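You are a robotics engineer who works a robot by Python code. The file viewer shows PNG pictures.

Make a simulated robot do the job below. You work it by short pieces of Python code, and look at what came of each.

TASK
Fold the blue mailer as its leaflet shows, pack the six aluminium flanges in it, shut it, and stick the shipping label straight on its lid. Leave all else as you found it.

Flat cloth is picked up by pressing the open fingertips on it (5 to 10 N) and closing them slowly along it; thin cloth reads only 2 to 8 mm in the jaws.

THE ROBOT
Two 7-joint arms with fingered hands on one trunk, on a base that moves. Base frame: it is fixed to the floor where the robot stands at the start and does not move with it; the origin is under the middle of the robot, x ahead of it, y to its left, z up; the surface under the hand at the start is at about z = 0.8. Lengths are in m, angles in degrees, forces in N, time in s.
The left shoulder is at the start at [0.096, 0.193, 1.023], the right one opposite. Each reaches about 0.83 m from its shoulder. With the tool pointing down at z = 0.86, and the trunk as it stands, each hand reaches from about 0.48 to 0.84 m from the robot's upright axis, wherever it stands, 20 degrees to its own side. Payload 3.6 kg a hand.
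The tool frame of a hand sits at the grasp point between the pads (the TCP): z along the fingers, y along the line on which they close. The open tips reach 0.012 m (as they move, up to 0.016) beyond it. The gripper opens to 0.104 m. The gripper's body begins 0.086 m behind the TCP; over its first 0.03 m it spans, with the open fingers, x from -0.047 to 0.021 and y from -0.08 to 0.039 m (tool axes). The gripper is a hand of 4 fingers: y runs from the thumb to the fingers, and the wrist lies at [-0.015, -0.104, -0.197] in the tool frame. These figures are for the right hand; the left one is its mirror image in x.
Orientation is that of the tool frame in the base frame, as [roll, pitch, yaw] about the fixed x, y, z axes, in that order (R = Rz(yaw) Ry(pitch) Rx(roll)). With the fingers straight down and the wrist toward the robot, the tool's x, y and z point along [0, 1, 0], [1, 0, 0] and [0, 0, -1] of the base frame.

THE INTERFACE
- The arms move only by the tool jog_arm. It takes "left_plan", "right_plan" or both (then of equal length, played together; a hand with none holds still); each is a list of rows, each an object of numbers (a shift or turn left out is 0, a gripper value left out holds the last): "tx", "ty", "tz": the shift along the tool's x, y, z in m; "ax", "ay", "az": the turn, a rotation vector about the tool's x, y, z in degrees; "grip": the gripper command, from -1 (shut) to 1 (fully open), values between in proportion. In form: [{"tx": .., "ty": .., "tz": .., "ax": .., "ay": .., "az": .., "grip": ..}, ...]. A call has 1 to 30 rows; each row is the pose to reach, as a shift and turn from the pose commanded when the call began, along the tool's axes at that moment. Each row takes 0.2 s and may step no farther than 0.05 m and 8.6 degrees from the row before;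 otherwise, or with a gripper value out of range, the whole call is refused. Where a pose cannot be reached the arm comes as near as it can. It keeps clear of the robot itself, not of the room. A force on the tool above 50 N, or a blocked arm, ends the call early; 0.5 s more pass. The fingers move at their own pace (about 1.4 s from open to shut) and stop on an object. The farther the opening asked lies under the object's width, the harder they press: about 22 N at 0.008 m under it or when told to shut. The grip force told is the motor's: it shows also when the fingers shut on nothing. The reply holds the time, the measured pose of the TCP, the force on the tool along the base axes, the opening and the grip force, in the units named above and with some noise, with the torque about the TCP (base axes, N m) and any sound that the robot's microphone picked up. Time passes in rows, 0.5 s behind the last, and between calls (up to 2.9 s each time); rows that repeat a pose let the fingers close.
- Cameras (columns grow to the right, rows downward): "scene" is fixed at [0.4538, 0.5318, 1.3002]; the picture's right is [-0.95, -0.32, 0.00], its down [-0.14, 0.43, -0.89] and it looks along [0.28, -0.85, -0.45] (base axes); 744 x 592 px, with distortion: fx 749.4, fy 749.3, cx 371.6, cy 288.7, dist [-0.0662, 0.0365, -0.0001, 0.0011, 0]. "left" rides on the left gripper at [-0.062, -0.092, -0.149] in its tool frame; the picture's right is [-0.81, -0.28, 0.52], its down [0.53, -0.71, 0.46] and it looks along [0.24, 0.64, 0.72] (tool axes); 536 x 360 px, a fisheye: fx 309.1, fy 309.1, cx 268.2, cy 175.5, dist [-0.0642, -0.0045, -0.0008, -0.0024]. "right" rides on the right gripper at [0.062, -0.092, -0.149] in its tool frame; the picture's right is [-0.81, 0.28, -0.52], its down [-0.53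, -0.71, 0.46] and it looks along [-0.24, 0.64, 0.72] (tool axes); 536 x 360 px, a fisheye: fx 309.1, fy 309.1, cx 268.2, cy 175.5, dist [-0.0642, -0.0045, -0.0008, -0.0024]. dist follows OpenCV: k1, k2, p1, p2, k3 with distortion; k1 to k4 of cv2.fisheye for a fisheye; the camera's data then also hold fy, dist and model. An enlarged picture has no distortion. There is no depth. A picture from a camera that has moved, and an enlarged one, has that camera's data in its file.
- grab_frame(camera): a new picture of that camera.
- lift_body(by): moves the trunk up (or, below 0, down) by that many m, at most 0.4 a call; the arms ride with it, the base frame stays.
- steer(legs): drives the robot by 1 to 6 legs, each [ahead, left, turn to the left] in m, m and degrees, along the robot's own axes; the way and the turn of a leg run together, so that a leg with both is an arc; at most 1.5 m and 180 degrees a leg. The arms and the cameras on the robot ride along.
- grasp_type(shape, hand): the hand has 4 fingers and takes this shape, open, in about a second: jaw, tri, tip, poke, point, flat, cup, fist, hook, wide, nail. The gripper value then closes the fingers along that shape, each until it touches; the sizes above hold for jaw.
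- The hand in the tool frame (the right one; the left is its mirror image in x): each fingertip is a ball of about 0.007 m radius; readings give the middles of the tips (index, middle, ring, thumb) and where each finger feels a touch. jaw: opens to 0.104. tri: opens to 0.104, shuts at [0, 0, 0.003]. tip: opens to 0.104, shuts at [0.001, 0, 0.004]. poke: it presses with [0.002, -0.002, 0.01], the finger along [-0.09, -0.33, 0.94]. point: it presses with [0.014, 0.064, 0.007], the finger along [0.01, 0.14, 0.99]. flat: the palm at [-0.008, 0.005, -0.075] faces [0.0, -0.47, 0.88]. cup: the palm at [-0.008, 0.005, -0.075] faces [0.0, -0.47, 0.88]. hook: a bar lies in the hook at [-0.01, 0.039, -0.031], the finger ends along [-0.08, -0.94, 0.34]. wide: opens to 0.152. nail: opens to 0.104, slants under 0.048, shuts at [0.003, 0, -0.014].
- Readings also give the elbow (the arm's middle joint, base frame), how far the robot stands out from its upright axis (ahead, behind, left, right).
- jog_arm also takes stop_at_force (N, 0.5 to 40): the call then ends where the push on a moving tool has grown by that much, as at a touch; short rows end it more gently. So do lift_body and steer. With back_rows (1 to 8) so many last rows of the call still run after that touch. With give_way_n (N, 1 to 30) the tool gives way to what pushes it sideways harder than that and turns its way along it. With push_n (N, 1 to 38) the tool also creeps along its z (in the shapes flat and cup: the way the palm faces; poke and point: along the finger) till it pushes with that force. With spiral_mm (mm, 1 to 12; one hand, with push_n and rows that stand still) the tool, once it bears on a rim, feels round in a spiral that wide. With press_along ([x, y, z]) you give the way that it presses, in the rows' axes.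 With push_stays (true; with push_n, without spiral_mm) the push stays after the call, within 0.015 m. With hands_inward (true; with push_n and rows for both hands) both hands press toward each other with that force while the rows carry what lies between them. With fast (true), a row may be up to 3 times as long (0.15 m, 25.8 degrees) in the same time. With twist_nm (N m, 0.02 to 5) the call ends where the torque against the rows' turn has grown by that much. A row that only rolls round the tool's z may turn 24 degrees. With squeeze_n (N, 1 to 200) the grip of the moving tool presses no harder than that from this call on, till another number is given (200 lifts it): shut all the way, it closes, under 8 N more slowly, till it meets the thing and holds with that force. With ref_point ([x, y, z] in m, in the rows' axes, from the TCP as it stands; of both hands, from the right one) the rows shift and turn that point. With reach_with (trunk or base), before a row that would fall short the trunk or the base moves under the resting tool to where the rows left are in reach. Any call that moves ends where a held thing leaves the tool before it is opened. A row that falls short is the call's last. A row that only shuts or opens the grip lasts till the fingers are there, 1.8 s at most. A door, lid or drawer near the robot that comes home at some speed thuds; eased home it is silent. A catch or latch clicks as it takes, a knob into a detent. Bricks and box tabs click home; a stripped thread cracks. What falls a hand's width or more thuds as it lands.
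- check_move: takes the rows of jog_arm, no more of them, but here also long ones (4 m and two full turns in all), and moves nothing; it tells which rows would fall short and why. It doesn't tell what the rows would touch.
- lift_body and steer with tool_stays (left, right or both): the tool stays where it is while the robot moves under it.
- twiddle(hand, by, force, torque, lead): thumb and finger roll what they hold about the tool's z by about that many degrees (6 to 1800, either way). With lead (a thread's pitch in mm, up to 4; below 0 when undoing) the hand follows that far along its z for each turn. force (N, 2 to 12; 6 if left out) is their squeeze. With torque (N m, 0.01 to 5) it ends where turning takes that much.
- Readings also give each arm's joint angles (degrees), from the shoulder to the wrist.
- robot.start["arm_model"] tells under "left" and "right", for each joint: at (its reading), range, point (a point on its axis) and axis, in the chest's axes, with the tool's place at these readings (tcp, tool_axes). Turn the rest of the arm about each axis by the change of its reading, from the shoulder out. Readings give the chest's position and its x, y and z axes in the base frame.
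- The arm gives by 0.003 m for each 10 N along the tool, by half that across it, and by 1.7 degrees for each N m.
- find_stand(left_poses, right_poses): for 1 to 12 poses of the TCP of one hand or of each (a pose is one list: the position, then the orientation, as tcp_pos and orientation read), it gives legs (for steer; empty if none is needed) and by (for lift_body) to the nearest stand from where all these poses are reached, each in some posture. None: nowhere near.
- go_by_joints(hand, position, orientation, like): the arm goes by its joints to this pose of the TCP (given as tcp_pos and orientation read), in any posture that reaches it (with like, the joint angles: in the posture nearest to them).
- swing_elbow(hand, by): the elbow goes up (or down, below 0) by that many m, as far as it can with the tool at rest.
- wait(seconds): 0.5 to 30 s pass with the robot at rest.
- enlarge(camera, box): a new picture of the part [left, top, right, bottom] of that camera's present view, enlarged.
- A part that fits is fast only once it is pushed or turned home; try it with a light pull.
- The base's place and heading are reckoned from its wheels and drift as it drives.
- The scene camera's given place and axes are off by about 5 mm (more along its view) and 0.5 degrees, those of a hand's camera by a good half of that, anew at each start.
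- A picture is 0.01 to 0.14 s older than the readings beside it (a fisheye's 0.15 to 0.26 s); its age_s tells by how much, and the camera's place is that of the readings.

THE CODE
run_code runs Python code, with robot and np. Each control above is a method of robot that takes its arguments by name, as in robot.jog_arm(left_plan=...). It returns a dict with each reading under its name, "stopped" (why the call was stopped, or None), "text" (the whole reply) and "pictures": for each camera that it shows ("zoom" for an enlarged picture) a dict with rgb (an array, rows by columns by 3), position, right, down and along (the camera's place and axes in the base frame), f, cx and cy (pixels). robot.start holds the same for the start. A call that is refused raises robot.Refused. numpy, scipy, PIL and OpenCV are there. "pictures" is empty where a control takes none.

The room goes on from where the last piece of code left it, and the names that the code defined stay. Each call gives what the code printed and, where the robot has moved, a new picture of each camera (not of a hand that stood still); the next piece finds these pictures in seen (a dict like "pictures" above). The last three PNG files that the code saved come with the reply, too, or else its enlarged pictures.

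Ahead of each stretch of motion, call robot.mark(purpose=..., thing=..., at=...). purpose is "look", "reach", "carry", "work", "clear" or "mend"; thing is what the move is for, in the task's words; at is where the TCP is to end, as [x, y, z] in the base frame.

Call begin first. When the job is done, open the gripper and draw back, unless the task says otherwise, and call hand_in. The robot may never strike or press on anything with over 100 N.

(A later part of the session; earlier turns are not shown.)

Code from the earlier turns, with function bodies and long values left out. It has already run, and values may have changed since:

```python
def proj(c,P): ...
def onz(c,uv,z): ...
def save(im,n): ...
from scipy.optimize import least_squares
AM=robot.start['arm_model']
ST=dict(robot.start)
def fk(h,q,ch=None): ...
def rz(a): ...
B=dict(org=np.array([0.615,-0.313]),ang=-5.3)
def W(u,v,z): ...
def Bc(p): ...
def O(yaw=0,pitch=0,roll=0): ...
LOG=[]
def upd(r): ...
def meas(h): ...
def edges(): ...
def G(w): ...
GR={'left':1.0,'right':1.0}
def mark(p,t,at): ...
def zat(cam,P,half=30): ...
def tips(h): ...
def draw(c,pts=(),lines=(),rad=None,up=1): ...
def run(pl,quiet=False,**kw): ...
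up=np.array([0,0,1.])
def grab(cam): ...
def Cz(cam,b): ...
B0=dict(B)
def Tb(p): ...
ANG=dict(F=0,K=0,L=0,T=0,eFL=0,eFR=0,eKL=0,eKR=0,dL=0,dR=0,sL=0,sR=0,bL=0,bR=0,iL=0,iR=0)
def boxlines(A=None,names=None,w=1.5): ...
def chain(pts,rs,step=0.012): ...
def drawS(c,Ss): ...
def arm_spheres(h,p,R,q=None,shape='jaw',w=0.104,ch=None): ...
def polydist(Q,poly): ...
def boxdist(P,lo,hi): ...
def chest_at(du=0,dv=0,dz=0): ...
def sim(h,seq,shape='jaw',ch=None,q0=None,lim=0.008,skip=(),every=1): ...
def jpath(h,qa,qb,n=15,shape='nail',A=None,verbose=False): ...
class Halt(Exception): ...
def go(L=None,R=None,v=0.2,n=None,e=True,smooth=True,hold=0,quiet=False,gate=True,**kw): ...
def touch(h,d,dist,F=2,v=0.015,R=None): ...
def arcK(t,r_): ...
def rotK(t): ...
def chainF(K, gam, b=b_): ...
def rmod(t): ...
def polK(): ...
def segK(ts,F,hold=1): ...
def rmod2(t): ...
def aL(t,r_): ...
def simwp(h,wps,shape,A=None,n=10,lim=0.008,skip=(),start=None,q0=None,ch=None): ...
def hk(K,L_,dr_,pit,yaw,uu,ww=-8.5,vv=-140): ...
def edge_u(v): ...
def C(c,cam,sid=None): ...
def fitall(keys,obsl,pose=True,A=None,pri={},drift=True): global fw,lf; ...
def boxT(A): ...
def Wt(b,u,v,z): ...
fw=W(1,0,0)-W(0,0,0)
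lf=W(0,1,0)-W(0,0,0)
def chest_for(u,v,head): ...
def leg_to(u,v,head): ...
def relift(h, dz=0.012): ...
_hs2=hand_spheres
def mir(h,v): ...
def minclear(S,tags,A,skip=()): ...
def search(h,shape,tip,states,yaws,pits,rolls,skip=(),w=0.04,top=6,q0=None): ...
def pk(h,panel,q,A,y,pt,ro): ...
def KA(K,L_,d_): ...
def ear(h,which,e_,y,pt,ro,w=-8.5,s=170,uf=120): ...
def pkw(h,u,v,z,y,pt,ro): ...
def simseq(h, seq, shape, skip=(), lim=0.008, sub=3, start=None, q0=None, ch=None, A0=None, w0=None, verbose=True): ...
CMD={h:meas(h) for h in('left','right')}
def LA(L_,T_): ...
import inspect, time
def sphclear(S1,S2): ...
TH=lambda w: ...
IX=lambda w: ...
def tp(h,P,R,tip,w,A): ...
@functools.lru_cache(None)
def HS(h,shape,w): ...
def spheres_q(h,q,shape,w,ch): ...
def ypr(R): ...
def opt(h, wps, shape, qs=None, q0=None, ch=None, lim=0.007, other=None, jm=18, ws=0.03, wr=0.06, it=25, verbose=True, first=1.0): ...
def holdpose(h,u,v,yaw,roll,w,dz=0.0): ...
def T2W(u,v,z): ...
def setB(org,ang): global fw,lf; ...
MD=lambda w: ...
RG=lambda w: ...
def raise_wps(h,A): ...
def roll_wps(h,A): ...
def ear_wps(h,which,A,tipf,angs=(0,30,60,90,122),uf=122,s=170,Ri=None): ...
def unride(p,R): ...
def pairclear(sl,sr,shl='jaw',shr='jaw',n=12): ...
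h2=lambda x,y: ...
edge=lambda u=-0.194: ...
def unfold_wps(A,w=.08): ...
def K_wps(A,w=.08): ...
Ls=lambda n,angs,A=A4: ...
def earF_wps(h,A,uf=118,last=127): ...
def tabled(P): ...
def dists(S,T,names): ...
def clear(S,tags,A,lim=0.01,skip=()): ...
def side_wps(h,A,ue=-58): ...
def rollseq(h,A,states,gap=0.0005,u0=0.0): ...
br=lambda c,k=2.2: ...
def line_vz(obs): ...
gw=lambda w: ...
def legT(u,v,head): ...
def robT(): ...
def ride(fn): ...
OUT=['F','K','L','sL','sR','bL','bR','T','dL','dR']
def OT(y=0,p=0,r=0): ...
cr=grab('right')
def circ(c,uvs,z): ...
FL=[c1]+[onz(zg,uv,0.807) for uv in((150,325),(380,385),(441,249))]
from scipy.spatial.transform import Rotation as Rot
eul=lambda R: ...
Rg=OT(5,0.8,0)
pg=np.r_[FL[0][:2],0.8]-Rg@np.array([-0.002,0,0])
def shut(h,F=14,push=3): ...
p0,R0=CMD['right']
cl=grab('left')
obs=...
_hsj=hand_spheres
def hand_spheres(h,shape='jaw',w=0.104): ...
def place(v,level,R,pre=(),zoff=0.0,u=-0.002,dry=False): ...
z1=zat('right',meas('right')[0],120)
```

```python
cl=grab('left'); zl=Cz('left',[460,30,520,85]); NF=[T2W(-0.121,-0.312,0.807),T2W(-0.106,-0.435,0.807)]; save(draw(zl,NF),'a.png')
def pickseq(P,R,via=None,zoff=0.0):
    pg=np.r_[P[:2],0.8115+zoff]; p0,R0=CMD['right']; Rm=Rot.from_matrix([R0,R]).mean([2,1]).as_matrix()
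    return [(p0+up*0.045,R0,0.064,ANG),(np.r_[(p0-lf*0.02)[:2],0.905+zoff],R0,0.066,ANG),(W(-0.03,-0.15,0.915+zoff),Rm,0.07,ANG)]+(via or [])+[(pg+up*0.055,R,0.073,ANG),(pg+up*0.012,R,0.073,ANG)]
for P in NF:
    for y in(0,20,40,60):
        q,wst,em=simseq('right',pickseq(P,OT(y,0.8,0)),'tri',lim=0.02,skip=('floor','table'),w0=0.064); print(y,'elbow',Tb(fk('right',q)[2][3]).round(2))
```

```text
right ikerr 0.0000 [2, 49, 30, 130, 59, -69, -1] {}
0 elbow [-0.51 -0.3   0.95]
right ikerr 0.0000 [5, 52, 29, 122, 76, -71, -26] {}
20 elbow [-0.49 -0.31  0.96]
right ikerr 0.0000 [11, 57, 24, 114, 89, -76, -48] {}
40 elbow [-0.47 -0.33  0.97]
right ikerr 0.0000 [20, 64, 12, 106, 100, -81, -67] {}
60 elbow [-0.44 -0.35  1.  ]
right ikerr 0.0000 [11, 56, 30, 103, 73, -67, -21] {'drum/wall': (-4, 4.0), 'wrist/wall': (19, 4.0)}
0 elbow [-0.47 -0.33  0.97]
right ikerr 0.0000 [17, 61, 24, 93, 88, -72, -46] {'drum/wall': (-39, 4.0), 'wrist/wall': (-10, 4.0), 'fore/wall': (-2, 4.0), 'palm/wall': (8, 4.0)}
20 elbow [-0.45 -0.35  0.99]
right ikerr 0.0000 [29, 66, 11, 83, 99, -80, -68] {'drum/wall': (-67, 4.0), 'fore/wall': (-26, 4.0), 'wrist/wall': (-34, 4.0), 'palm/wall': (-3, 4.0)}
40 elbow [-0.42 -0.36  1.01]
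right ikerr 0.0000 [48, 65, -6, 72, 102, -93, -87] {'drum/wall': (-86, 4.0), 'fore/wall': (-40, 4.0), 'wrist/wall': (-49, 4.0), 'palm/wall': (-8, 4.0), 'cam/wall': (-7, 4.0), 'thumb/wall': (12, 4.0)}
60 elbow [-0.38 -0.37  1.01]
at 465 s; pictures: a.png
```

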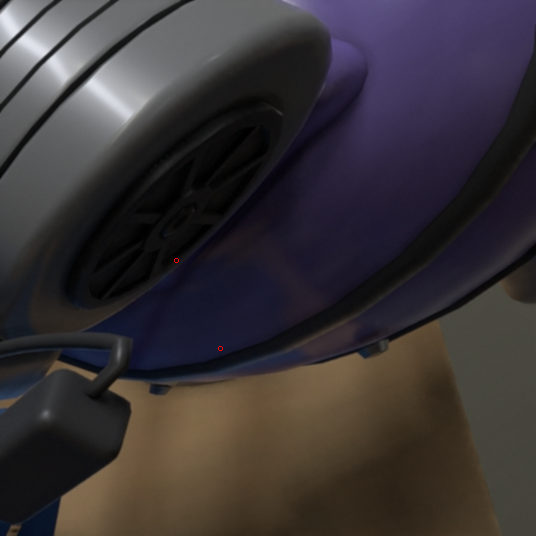

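```python
print([Tb(onz(cl,h2(*uv),0.807)).round(3) for uv in((985,132),(962,91))])
for y in(-20,-35): q,wst,em=simseq('right',pickseq(NF[1],OT(y,0.8,0)),'tri',lim=0.03,skip=('floor','table'),w0=0.064)
def pick(P,R,via=None,zoff=0.0):
    seq=pickseq(P,R,via,zoff); q,wst,em=simseq('right',seq,'tri',lim=0.008,skip=('floor','table'),w0=0.064); assert em<0.001 and all(x[0]>=4 for x in wst.values())
    mark('reach','aluminium flange',np.r_[P[:2],0.812+zoff])
    go(R=[(x[0],x[1],G(x[2])) for x in seq],v=0.24)
    z1=zat('right',P,70); a=np.linspace(0,6.283,25); save(draw(z1,[P],[[P+0.0267*np.array([np.cos(t),np.sin(t),0]) for t in a]]),'a.png')
    return z1
def grip_it(zmax=0.8145):
    touch('right',-up,0.018,F=2,v=0.02); assert meas('right')[0][2]<zmax
    run({'right_plan':[{'grip':G(0.036)}]},squeeze_n=14,push_n=3)
    assert ST['right_grip_width']>0.039 and sum(t is not None for t in ST['right_touch'])>=2
z1=pick(NF[0],OT(30,0.8,0))
```

```text
[array([-0.117, -0.32 ,  0.807]), array([-0.1  , -0.436,  0.807])]
right ikerr 0.0000 [9, 54, 30, 112, 56, -67, 6] {'thumb/F': (29, 0.3), 'index/K': (28, 0.3), 'middle/K': (23, 0.3), 'index/L': (30, 0.3), 'middle/L': (24, 0.7), 'index/eKL': (25, 0.3), 'index/sL': (29, 0.3), 'index/bL': (22, 0.3), 'index/iL': (22, 0.3), 'middle/sR': (28, 2.8), 'thumb/sR': (29, 2.8), 'middle/bR': (27, 2.8), 'thumb/bR': (28, 2.8), 'middle/iR': (27, 2.8), 'thumb/iR': (28, 2.8), 'index/sR': (29, 2.9), 'index/bR': (29, 2.9), 'index/iR': (29, 2.9), 'palm/wall': (19, 4.0), 'curl/wall': (19, 4.0)}
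right ikerr 0.0000 [10, 54, 27, 116, 43, -71, 27] {'thumb/F': (29, 0.3), 'index/K': (28, 0.3), 'middle/K': (23, 0.3), 'index/L': (30, 0.3), 'middle/L': (24, 0.7), 'index/eKL': (25, 0.3), 'index/sL': (29, 0.3), 'index/bL': (22, 0.3), 'index/iL': (22, 0.3), 'middle/sR': (28, 2.8), 'thumb/sR': (29, 2.8), 'middle/bR': (27, 2.8), 'thumb/bR': (28, 2.8), 'middle/iR': (27, 2.8), 'thumb/iR': (28, 2.8), 'index/sR': (29, 2.9), 'index/bR': (29, 2.9), 'index/iR': (29, 2.9), 'palm/wall': (18, 4.0), 'curl/wall': (16, 4.0), 'middle/wall': (23, 4.0)}
right ikerr 0.0000 [7, 54, 27, 118, 83, -73, -37] {}
R uvz [-105.  -290.1  823. ] ypr [39.4  0.7  0.1] F [-1.1 -0.1 -0.1] w 0.0726 gf 0.0 q [7, 54, 27, 118, 83, -73, -37] elb [-0.46 -0.36  0.96]
  t | 469.0 | right joints allow a turn about the tool's z of: [100.0, -170.0]
at 469 s; pictures: scene, right, a.png
```

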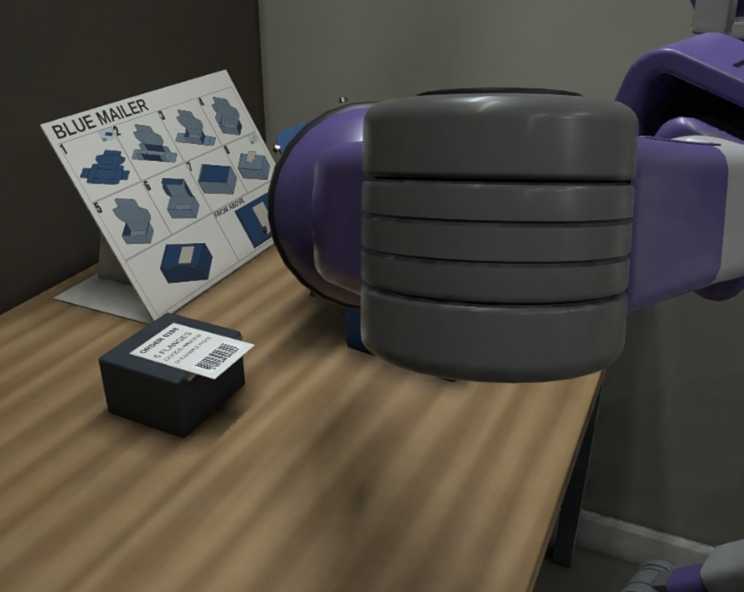

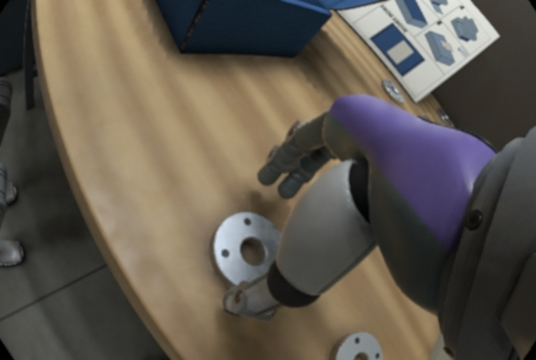

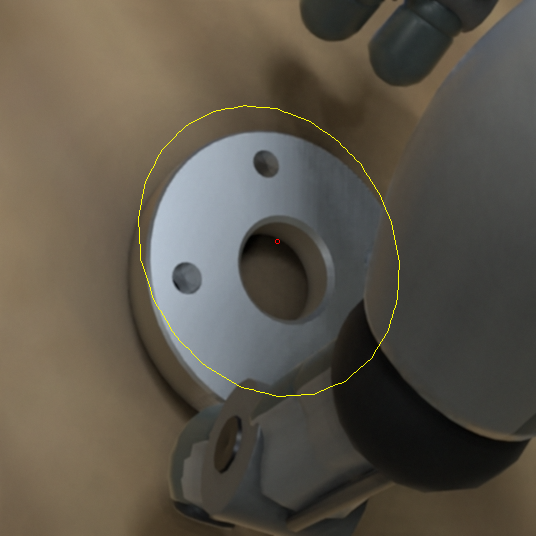

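```python
def fix(z,uv,P0):
    P=onz(z,uv,0.8075); d=P-P0; d[2]=0; print('offset mm',(d*1000).round(1)); p0,R0=CMD['right']
    if np.linalg.norm(d)>0.0025: go(R=[(p0+d-up*0.004,R0)],n=1,e=False,quiet=True)
z3=Cz('right',[325,315,395,360]); save(z3['rgb'],'b.png')
fix(z1,(287,268),NF[0])
grip_it()
def liftpre(R): p0,R0=CMD['right']; return [(p0+up*0.04,R0),(np.r_[(p0*0.75+W(-0.022,-0.15,0)*0.25)[:2],p0[2]+0.095],Rot.from_matrix([R0,R]).mean([3,1]).as_matrix())]
Rp=O(15,0.8,0); place(0.056,1,Rp,pre=liftpre(Rp))
z1=zat('right',meas('right')[0],120); save(z1['rgb'],'a.png')
```

```text
offset mm [-2.2 -4.5  0. ]
R uvz [-105.7 -296.4  811.2] ypr [39.3  0.8  0.1] F [ 0.4 -0.1 -0.2] w 0.0727 gf 0.1 q [7, 54, 27, 117, 83, -72, -39] elb [-0.46 -0.36  0.96]
  t | 470.9 | right joints allow a turn about the tool's z of: [310.0, -170.0] | stopped in row 4 (right hand): the force on the tool changed by as much as was asked; the commanded pose now lies on the row's line, as far along as the tool got
R uvz [-105.7 -296.8  811.2] ypr [39.3  0.6  0.1] F [-1.4  0.   2.8] w 0.0452 gf 14.1 q [7, 54, 27, 117, 82, -72, -39] elb [-0.46 -0.36  0.96]
  t | 472.4 | right_touch: [[0.0077, 0.0232, 0.0034], [-0.007, 0.0241, 0.0039], -, [0.0014, -0.0305, 0.0053]] | right joints allow a turn about the tool's z of: [310.0, -170.0]
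right ikerr 0.0000 [66, 23, -55, 125, 19, -94, 45] {}
R uvz [ -20.1 -119.9  919.7] ypr [15.4  0.8  0.1] F [ 0.5 -0.9  0.3] w 0.0328 gf 0.1 q [63, 52, -26, 136, 52, -90, 34] elb [-0.29 -0.36  0.97]
  t | 474.7 | right joints allow a turn about the tool's z of: [110.0, -220.0] | stopped in row 9 (right hand): the held thing left the tool; the commanded pose is now the measured one
Traceback (most recent call last):
  File "code175", line 9, in <module>
    Rp=O(15,0.8,0); place(0.056,1,Rp,pre=liftpre(Rp))
                    ~~~~~^^^^^^^^^^^^^^^^^^^^^^^^^^^^
  File "code172", line 20, in place
    go(R=[x[:2] for x in seq],v=0.24)
    ~~^^^^^^^^^^^^^^^^^^^^^^^^^^^^^^^
  File "code46", line 10, in go
    if r['stopped'] and 'stop_at_force' not in kw: raise Halt(r['stopped'])
                                                   ^^^^^^^^^^^^^^^^^^^^^^^^
Halt: stopped in row 9 (right hand): the held thing left the tool; the commanded pose is now the measured one
at 475 s; pictures: scene, right, b.png
```

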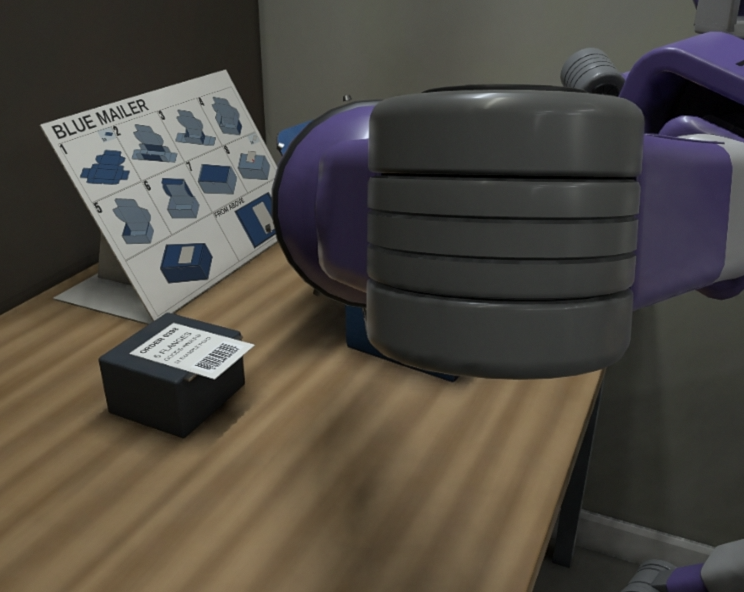

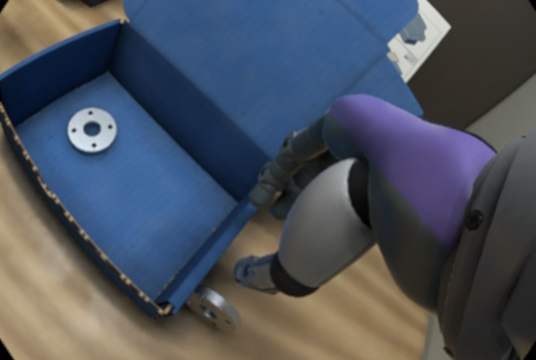

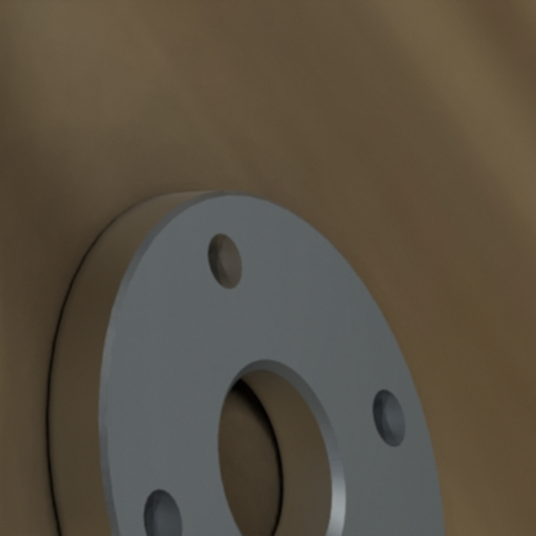

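```python
cr=grab('right'); cl=grab('left'); z1=Cz('right',[160,255,270,355])
save(z1['rgb'],'a.png'); save(draw(cr,[],boxlines(ANG,OUT),up=2),'b.png'); save(draw(cl,[],boxlines(ANG,OUT),up=2),'c.png')
print(LOG[-1]['text'][-400:])
```

```text
110.0, -220.0]
trunk travel left (down, up): [-0.364, 0.172]
robot x, y, heading: [0.2378, -0.1484, -20.9]
stands out: [0.511, 0.27, 0.571, 0.507]
chest position: [0.2924, -0.1729, 1.1414]
chest axes: [[0.8029, -0.306, -0.5117], [0.3563, 0.9344, 0.0003], [0.478, -0.1825, 0.8592]]
stops so far: 1
stopped in row 9 (right hand): the held thing left the tool; the commanded pose is now the measured one
at 475 s; pictures: a.png, b.png, c.png
```

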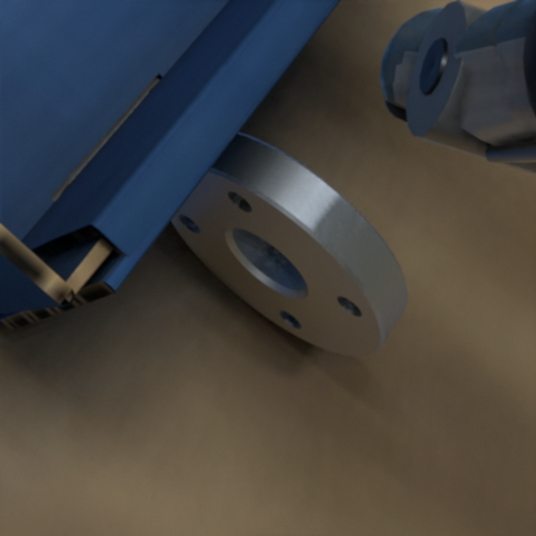

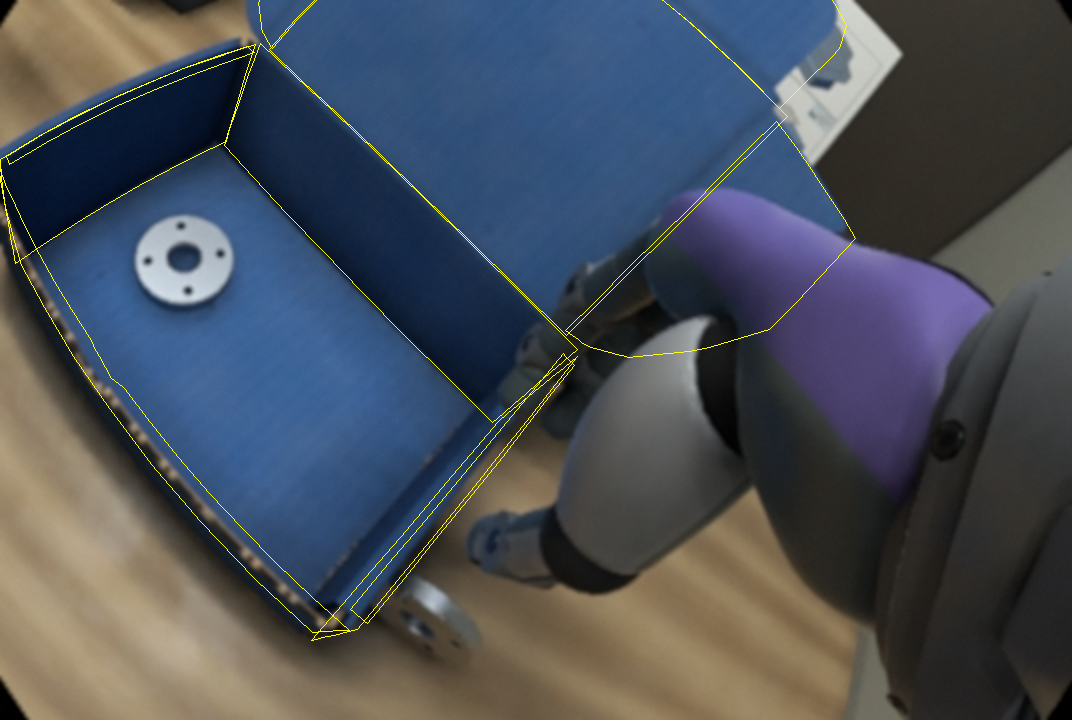

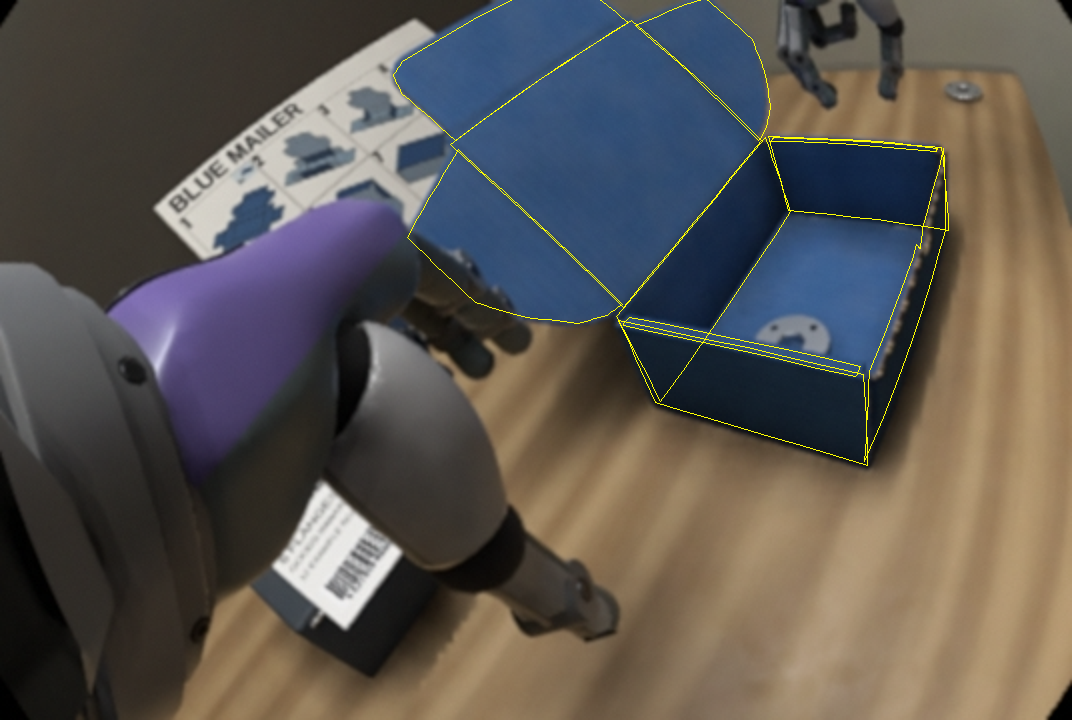

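```python
seen_=set()
for l in LOG:
    for h in('left','right'):
        if l.get(h+'_shape')=='nail':
            w=round(l[h+'_grip_width']*250)/250
            if w in seen_: continue
            seen_.add(w); t=np.array(l[h+'_fingertips'])*1000; print(h,l[h+'_grip_width'],'index',t[0].round(1),'thumb',t[3].round(1),'mid',t[1].round(0),l.get(h+'_touch'))
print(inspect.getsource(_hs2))
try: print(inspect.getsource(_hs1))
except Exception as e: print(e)
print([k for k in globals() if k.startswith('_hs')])
```

```text
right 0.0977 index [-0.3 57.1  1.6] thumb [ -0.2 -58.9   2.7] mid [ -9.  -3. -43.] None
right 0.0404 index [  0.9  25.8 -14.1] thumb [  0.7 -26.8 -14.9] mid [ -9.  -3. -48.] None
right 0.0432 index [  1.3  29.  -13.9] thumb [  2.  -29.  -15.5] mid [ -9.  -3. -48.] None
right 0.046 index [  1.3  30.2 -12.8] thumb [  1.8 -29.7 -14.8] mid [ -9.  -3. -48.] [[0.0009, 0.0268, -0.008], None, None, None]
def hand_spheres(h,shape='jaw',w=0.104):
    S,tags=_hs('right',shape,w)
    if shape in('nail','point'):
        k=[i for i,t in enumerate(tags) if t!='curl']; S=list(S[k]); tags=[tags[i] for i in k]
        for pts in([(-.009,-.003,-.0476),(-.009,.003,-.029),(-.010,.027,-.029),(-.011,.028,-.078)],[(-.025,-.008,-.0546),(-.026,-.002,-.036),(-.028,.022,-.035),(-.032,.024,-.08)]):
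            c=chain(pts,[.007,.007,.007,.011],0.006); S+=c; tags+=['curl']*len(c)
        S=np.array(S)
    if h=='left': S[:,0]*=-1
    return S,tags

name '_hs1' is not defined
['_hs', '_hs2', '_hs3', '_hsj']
at 475 s; pictures: none, as the robot has not moved
```

```python
obs=[(cr,h2(247,40),'bL',(73.5,194,-1.5)),(cr,h2(366,626),'sR',(-77.5,193*-1,-1.5)),(cr,h2(326,618),'F',(-151,-115,0)),(cl,h2(870,467),'floor',(-77.5,120,-1.5)),(cl,h2(938,148),'bR',(-75,-196,0))]
hs=[(239,201),(189,222),(290,320),(349,306)]
def f(x):
    c=W(x[0],x[1],x[2]); a=np.radians(x[3]+B['ang']); n=np.array([np.cos(a),np.sin(a),0]); e1=np.cross(up,n)
    P=[c-n*0.004]+[c-n*0.004+x[5]*(np.cos(x[4]+k*np.pi/2)*e1+np.sin(x[4]+k*np.pi/2)*up) for k in(0,-1,-2,-3)]
    return np.r_[(proj(z1,np.array(P))-np.array([(268,262)]+hs)).ravel(),(x[2]-0.8272)*5000]
s=least_squares(f,[-0.05,-0.147,0.827,0,1.0,0.019]); print(s.x.round(4),f(s.x).round(1))
print('flange 1 at',Bc(onz(cr,h2(184,258),0.8115)))
```

```text
[-0.0436 -0.1419  0.8272 -0.8015  0.7902  0.0199] [-1.9  0.7  0.8 -0.9  0.4  0.8  0.1 -0.5  0.6  0.   0. ]
flange 1 at [0.0007 0.0528 0.8115]
at 475 s; pictures: none, as the robot has not moved
```

```python
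import inspect, time
cs={c:grab(c) for c in ['scene','left','right']}
from PIL import Image
for c in cs:
    im=Image.fromarray(cs[c]['rgb']); im=im.resize((im.width*2,im.height*2),Image.LANCZOS); im.save(f'/tmp/{c}.png')
print(FL,NF)
print(meas('right'),CMD['right'],GR)
```

```text
[array([ 0.6229, -0.6572,  0.807 ]), array([ 0.8926, -0.5946,  0.807 ]), array([ 0.9456, -0.6945,  0.807 ]), array([ 1.1147, -0.7243,  0.807 ])] [array([ 0.4682, -0.6135,  0.807 ]), array([ 0.4717, -0.7373,  0.807 ])]
(array([ 0.5941, -0.47  ,  0.9197]), array([[-0.0052,  0.9999,  0.014 ],
       [ 1.    ,  0.0052,  0.0018],
       [ 0.0017,  0.014 , -0.9999]])) (array([ 0.5941, -0.47  ,  0.9197]), array([[-0.0052,  0.9999,  0.014 ],
       [ 1.    ,  0.0052,  0.0018],
       [ 0.0017,  0.014 , -0.9999]])) {'left': 0.73077, 'right': -0.3076923076923077}
at 475 s; pictures: scene.png, left.png, right.png
```

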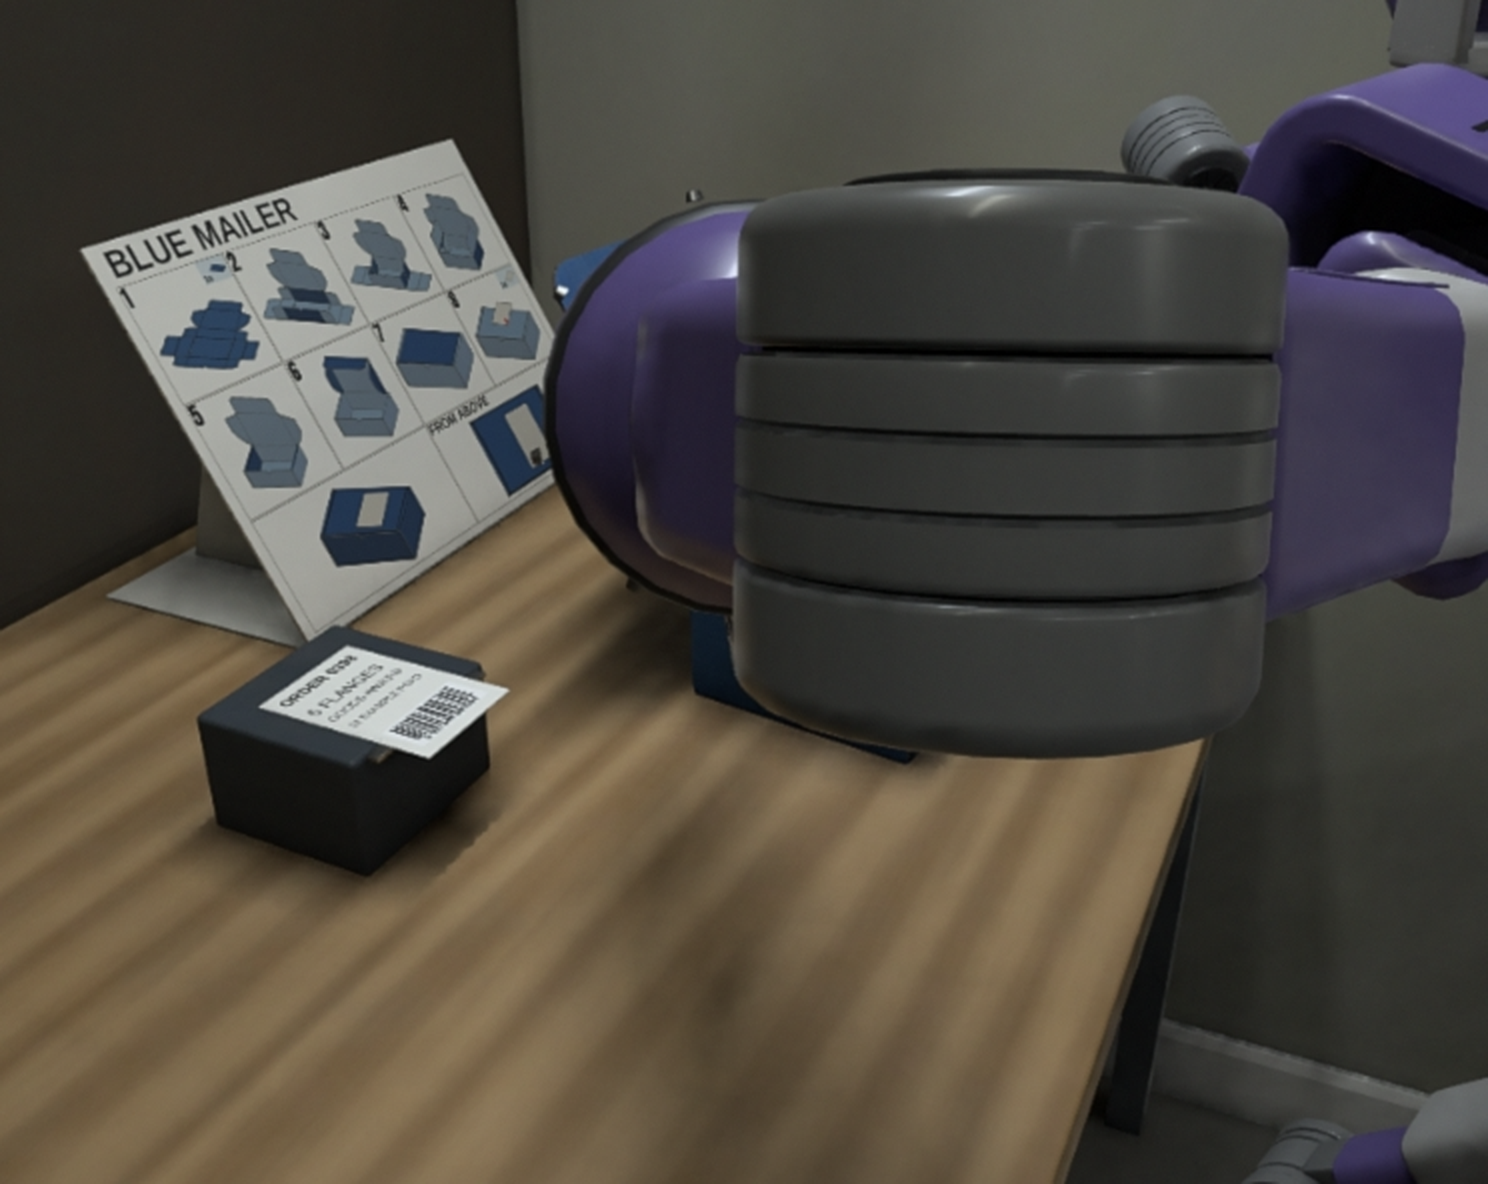

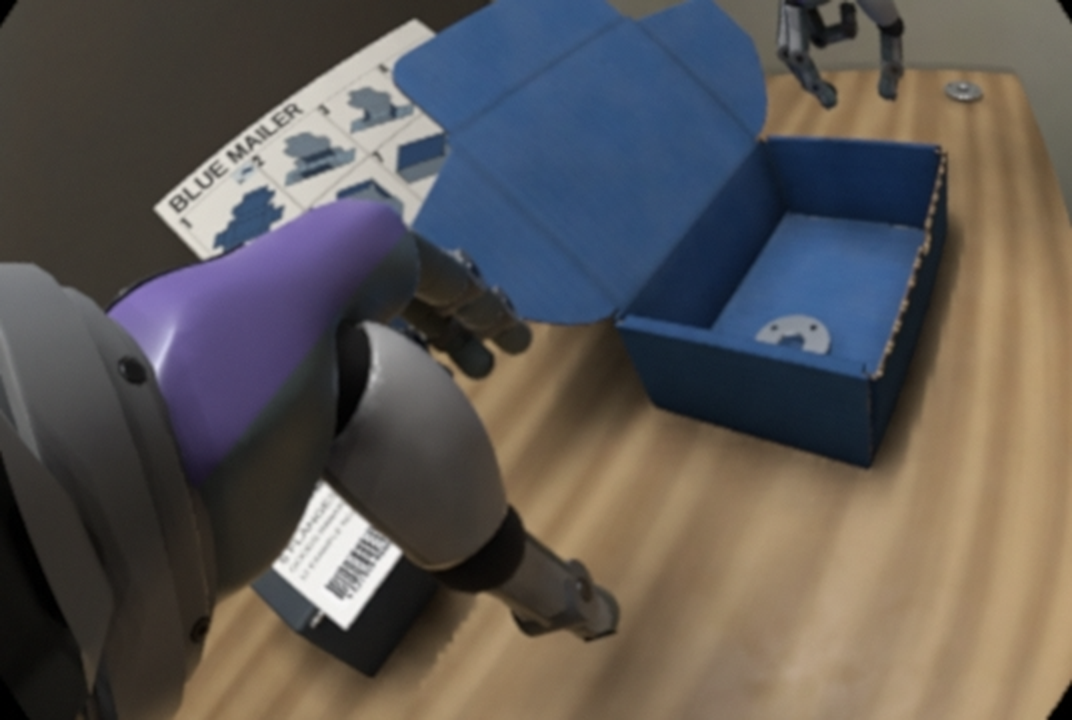

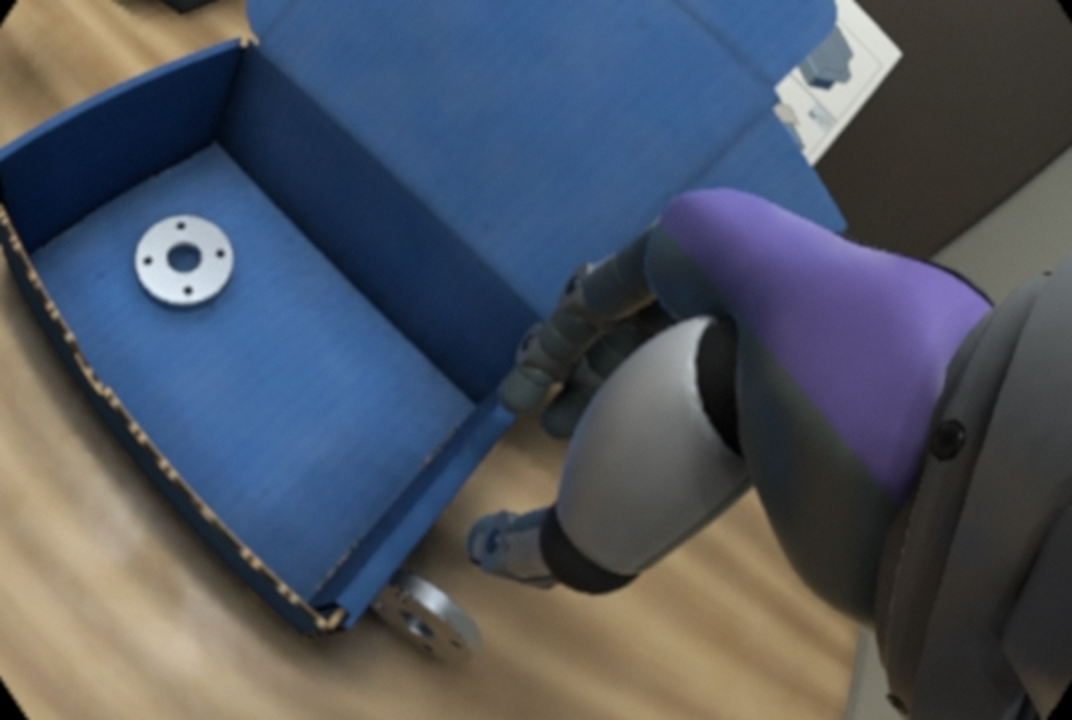

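```python
c=grab('right'); 
P2=W(-0.0436,-0.142,0.827); a=np.linspace(0,6.283,37)
circ=[[P2+fw*s+0.02675*(lf*np.cos(t)+up*np.sin(t)) for t in a] for s in(-.004,.004)]
save(draw(c,list(tips('right')),boxlines(ANG,['floor','F','K','sR','iR','sL','iL','L','dR'])+circ,up=2),'a.png')
z=zat('right',P2,60); save(draw(z,[],boxlines(ANG,['F','sR','iR'])+circ),'b.png')
cl=grab('left'); save(draw(cl,list(tips('right')),boxlines(ANG,['floor','F','K','sR','iR','sL','iL','L','dR','dL','T']),up=2),'c.png')
print(ST['right_fingertips'],ST['right_grip_width'],ST['right_joint angles'])
```

```text
[[0.0079, 0.0258, 0.0045], [-0.0084, 0.0249, 0.0044], [-0.0247, -0.0075, -0.056], [-0.0003, -0.0257, 0.0027]] 0.0328 [63.3, 52.0, -25.8, 136.1, 52.2, -89.8, 33.7]
at 475 s; pictures: a.png, b.png, c.png
```

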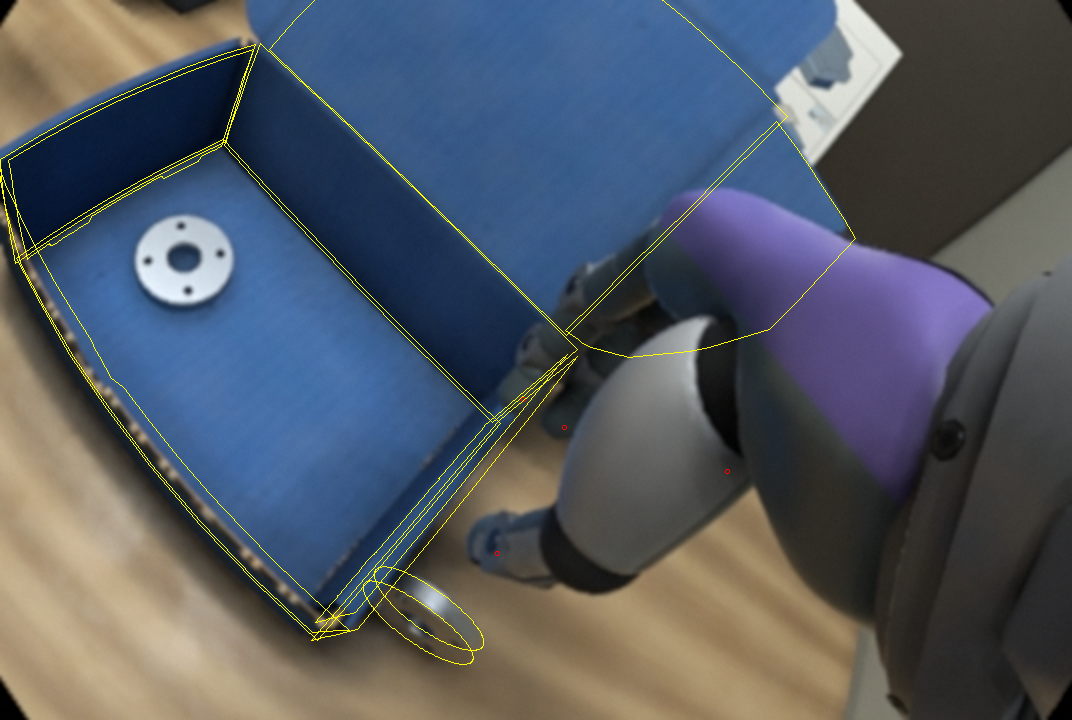

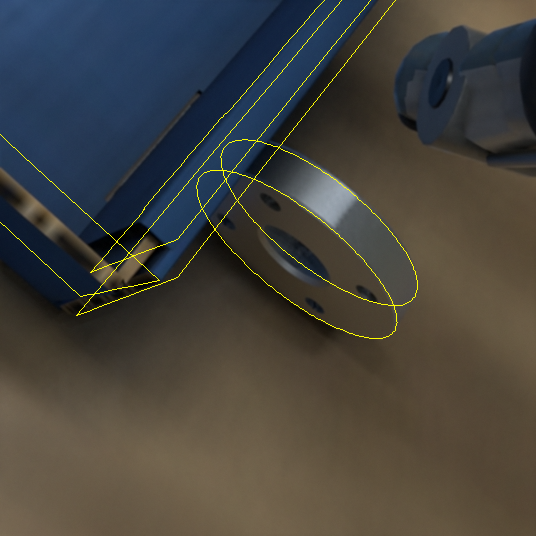

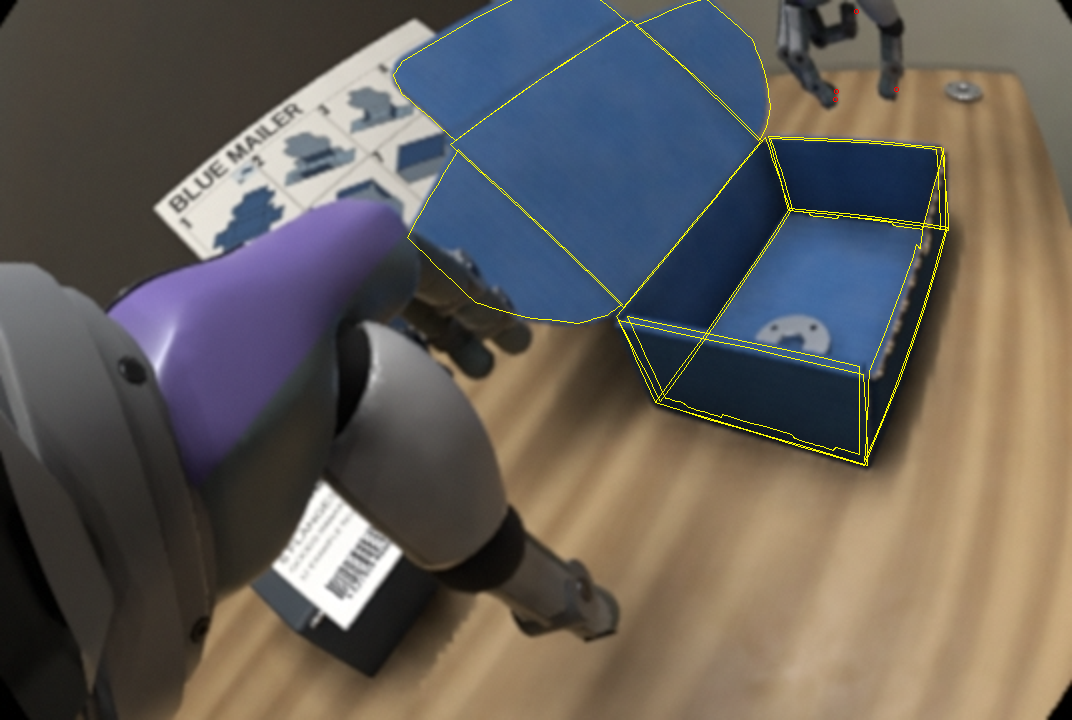

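```python
_hs2=hand_spheres
DC=np.array([0.005,0,0.019])
def hand_spheres(h,shape='jaw',w=0.104):
    if shape=='triv':
        S,t=_hs2(h,'tri',w); c=[[DC[0]+.023*np.cos(a),0,DC[2]+.023*np.sin(a),.004] for a in np.arange(0,6.28,.52)]
        return np.vstack([S,c]),list(t)+['disc']*len(c)
    return _hs2(h,shape,w)
R0=O(-1,0,0); pg=W(-0.0436,-0.147,0.846)
seq=[(pg+up*0.045,R0,0.034,ANG),(pg,R0,0.034,ANG)]
q,_,_=simseq('right',seq,'tri',lim=0.015,w0=0.033)
for yaw,pt in[(45,20),(55,20),(70,20),(55,15)]:
    R1=O(yaw,pt,0); d=rz(B['ang']+yaw)@[1,0,0]
    cen=W(0,-0.005,0.803); edge_=cen+d*0.027
    # lowest point of the disc (thumb-side edge)
    pp=edge_-R1@(DC+[0,-0.004,0.02675])
    Rm=O(yaw*0.4,pt*0.3,0)
    s2=[(pg+up*0.05-lf*0.004,R0,0.008,ANG),(W(-0.035,-0.135,0.94),O(yaw*0.15,0,0),0.008,ANG),(W(-0.02,-0.07,0.94),O(yaw*0.55,pt*0.4,0),0.008,ANG),(pp+up*0.045,R1,0.008,ANG),(pp+up*0.004,R1,0.008,ANG)]
    print(yaw,pt,Bc(pp).round(4))
    q2,_,_=simseq('right',s2,'triv',lim=0.015,start=(pg,R0),q0=q,w0=0.008,skip=('floor','table'))
    simseq('right',[(pp,R1,0.104,ANG)],'tri',lim=0.02,start=(pp+up*0.001,R1),q0=q2,w0=0.008)
print(AM['right']['range'])
```

```text
Traceback (most recent call last):
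  File "code88", line 5, in hand_spheres
    S,tags=_hs3('right',shape,w)
           ~~~~^^^^^^^^^^^^^^^^^
  File "code80", line 7, in hand_spheres
    if shape!='poke': return _hs2(h,shape,w)
                             ~~~~^^^^^^^^^^^
  File "code172", line 6, in hand_spheres
    if shape not in('tri','trid'): return _hsj(h,shape,w)
                                          ~~~~^^^^^^^^^^^
  File "code88", line 5, in hand_spheres
    S,tags=_hs3('right',shape,w)
           ~~~~^^^^^^^^^^^^^^^^^
RecursionError: maximum recursion depth exceeded
at 475 s; pictures: none, as the robot has not moved
```

```python
import linecache,re,ast
for k in sorted([k for k in linecache.cache if re.fullmatch(r'code\d+',k)],key=lambda s:int(s[4:])):
    src=''.join(linecache.cache[k][2])
    if 'def hand_spheres' in src or '_hs' in src:
        t=ast.parse(src)
        for n in t.body:
            s=ast.get_source_segment(src,n)
            if ('def hand_spheres' in s) or re.match(r'_hs\w*\s*=',s): print('#',k); print(s)
```

```text
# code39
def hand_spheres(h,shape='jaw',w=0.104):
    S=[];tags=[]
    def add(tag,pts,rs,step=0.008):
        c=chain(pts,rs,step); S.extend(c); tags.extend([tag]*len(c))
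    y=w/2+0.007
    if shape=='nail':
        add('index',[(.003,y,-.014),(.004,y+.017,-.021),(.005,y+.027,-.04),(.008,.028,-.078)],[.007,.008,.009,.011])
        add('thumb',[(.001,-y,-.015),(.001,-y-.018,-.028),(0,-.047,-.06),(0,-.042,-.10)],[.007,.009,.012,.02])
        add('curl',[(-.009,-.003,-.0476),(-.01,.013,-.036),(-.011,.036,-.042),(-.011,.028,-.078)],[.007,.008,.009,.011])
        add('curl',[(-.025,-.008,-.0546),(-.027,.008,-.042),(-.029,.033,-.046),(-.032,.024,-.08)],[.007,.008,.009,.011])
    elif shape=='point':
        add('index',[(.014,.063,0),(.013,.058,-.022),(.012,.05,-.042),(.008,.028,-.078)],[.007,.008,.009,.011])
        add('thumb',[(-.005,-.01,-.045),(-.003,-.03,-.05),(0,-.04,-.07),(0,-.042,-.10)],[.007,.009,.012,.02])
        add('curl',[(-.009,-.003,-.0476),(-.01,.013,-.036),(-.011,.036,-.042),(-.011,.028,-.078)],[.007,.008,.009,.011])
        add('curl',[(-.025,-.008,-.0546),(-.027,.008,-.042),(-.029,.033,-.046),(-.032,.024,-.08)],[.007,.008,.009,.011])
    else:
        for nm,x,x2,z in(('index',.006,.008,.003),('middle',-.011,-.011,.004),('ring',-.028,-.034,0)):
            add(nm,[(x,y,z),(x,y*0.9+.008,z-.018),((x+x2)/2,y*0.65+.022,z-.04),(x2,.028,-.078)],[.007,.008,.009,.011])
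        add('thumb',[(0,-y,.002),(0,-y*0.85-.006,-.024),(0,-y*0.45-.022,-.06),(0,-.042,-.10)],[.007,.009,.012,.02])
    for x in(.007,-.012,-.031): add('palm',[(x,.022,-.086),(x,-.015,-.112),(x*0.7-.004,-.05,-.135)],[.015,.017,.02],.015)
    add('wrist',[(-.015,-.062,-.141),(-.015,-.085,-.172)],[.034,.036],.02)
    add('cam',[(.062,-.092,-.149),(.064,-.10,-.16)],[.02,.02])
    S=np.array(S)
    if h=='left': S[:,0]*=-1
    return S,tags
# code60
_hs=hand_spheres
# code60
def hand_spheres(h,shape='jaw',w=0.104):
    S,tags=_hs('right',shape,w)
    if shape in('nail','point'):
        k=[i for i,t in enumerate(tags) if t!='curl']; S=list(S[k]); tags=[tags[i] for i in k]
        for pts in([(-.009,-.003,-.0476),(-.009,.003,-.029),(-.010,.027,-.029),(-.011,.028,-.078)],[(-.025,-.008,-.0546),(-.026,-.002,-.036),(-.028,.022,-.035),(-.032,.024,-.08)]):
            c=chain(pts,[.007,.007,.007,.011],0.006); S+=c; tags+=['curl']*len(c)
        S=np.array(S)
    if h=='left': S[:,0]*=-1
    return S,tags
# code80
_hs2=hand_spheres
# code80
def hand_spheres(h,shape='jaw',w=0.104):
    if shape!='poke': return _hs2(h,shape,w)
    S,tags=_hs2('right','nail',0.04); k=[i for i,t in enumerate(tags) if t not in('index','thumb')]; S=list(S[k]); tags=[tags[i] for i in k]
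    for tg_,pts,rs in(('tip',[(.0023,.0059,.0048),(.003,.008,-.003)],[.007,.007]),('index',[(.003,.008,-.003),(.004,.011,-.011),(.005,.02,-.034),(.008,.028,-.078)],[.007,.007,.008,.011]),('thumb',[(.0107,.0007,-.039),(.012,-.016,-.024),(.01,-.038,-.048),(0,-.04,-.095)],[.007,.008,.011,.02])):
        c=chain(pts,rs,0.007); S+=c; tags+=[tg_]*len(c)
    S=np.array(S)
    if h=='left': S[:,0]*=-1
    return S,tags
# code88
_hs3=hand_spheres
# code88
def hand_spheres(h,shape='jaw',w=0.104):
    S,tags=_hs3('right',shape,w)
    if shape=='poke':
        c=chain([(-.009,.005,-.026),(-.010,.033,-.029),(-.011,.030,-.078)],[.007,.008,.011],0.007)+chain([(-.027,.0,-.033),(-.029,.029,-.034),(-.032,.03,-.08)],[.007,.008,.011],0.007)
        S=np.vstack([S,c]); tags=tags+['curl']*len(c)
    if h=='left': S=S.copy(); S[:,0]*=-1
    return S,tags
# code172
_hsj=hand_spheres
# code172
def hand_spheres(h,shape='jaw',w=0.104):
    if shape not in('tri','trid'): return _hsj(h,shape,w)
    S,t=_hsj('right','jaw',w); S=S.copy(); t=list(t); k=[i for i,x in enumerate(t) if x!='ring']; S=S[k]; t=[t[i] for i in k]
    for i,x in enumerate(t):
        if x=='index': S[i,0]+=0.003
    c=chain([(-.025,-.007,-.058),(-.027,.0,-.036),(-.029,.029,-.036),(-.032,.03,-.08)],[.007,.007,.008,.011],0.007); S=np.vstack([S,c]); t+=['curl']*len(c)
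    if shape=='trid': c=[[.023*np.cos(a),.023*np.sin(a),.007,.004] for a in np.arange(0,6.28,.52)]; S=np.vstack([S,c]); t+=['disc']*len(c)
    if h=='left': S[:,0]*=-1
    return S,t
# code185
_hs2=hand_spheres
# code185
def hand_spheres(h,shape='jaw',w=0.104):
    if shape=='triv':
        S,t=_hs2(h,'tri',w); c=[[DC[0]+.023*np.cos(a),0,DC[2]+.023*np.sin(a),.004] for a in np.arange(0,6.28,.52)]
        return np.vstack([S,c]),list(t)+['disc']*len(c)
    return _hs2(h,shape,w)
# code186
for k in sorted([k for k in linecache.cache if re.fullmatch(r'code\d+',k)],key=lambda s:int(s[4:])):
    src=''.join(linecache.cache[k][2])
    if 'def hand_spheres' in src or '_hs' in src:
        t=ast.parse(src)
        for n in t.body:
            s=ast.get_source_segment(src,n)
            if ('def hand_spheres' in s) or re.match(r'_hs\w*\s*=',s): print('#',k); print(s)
at 475 s; pictures: none, as the robot has not moved
```

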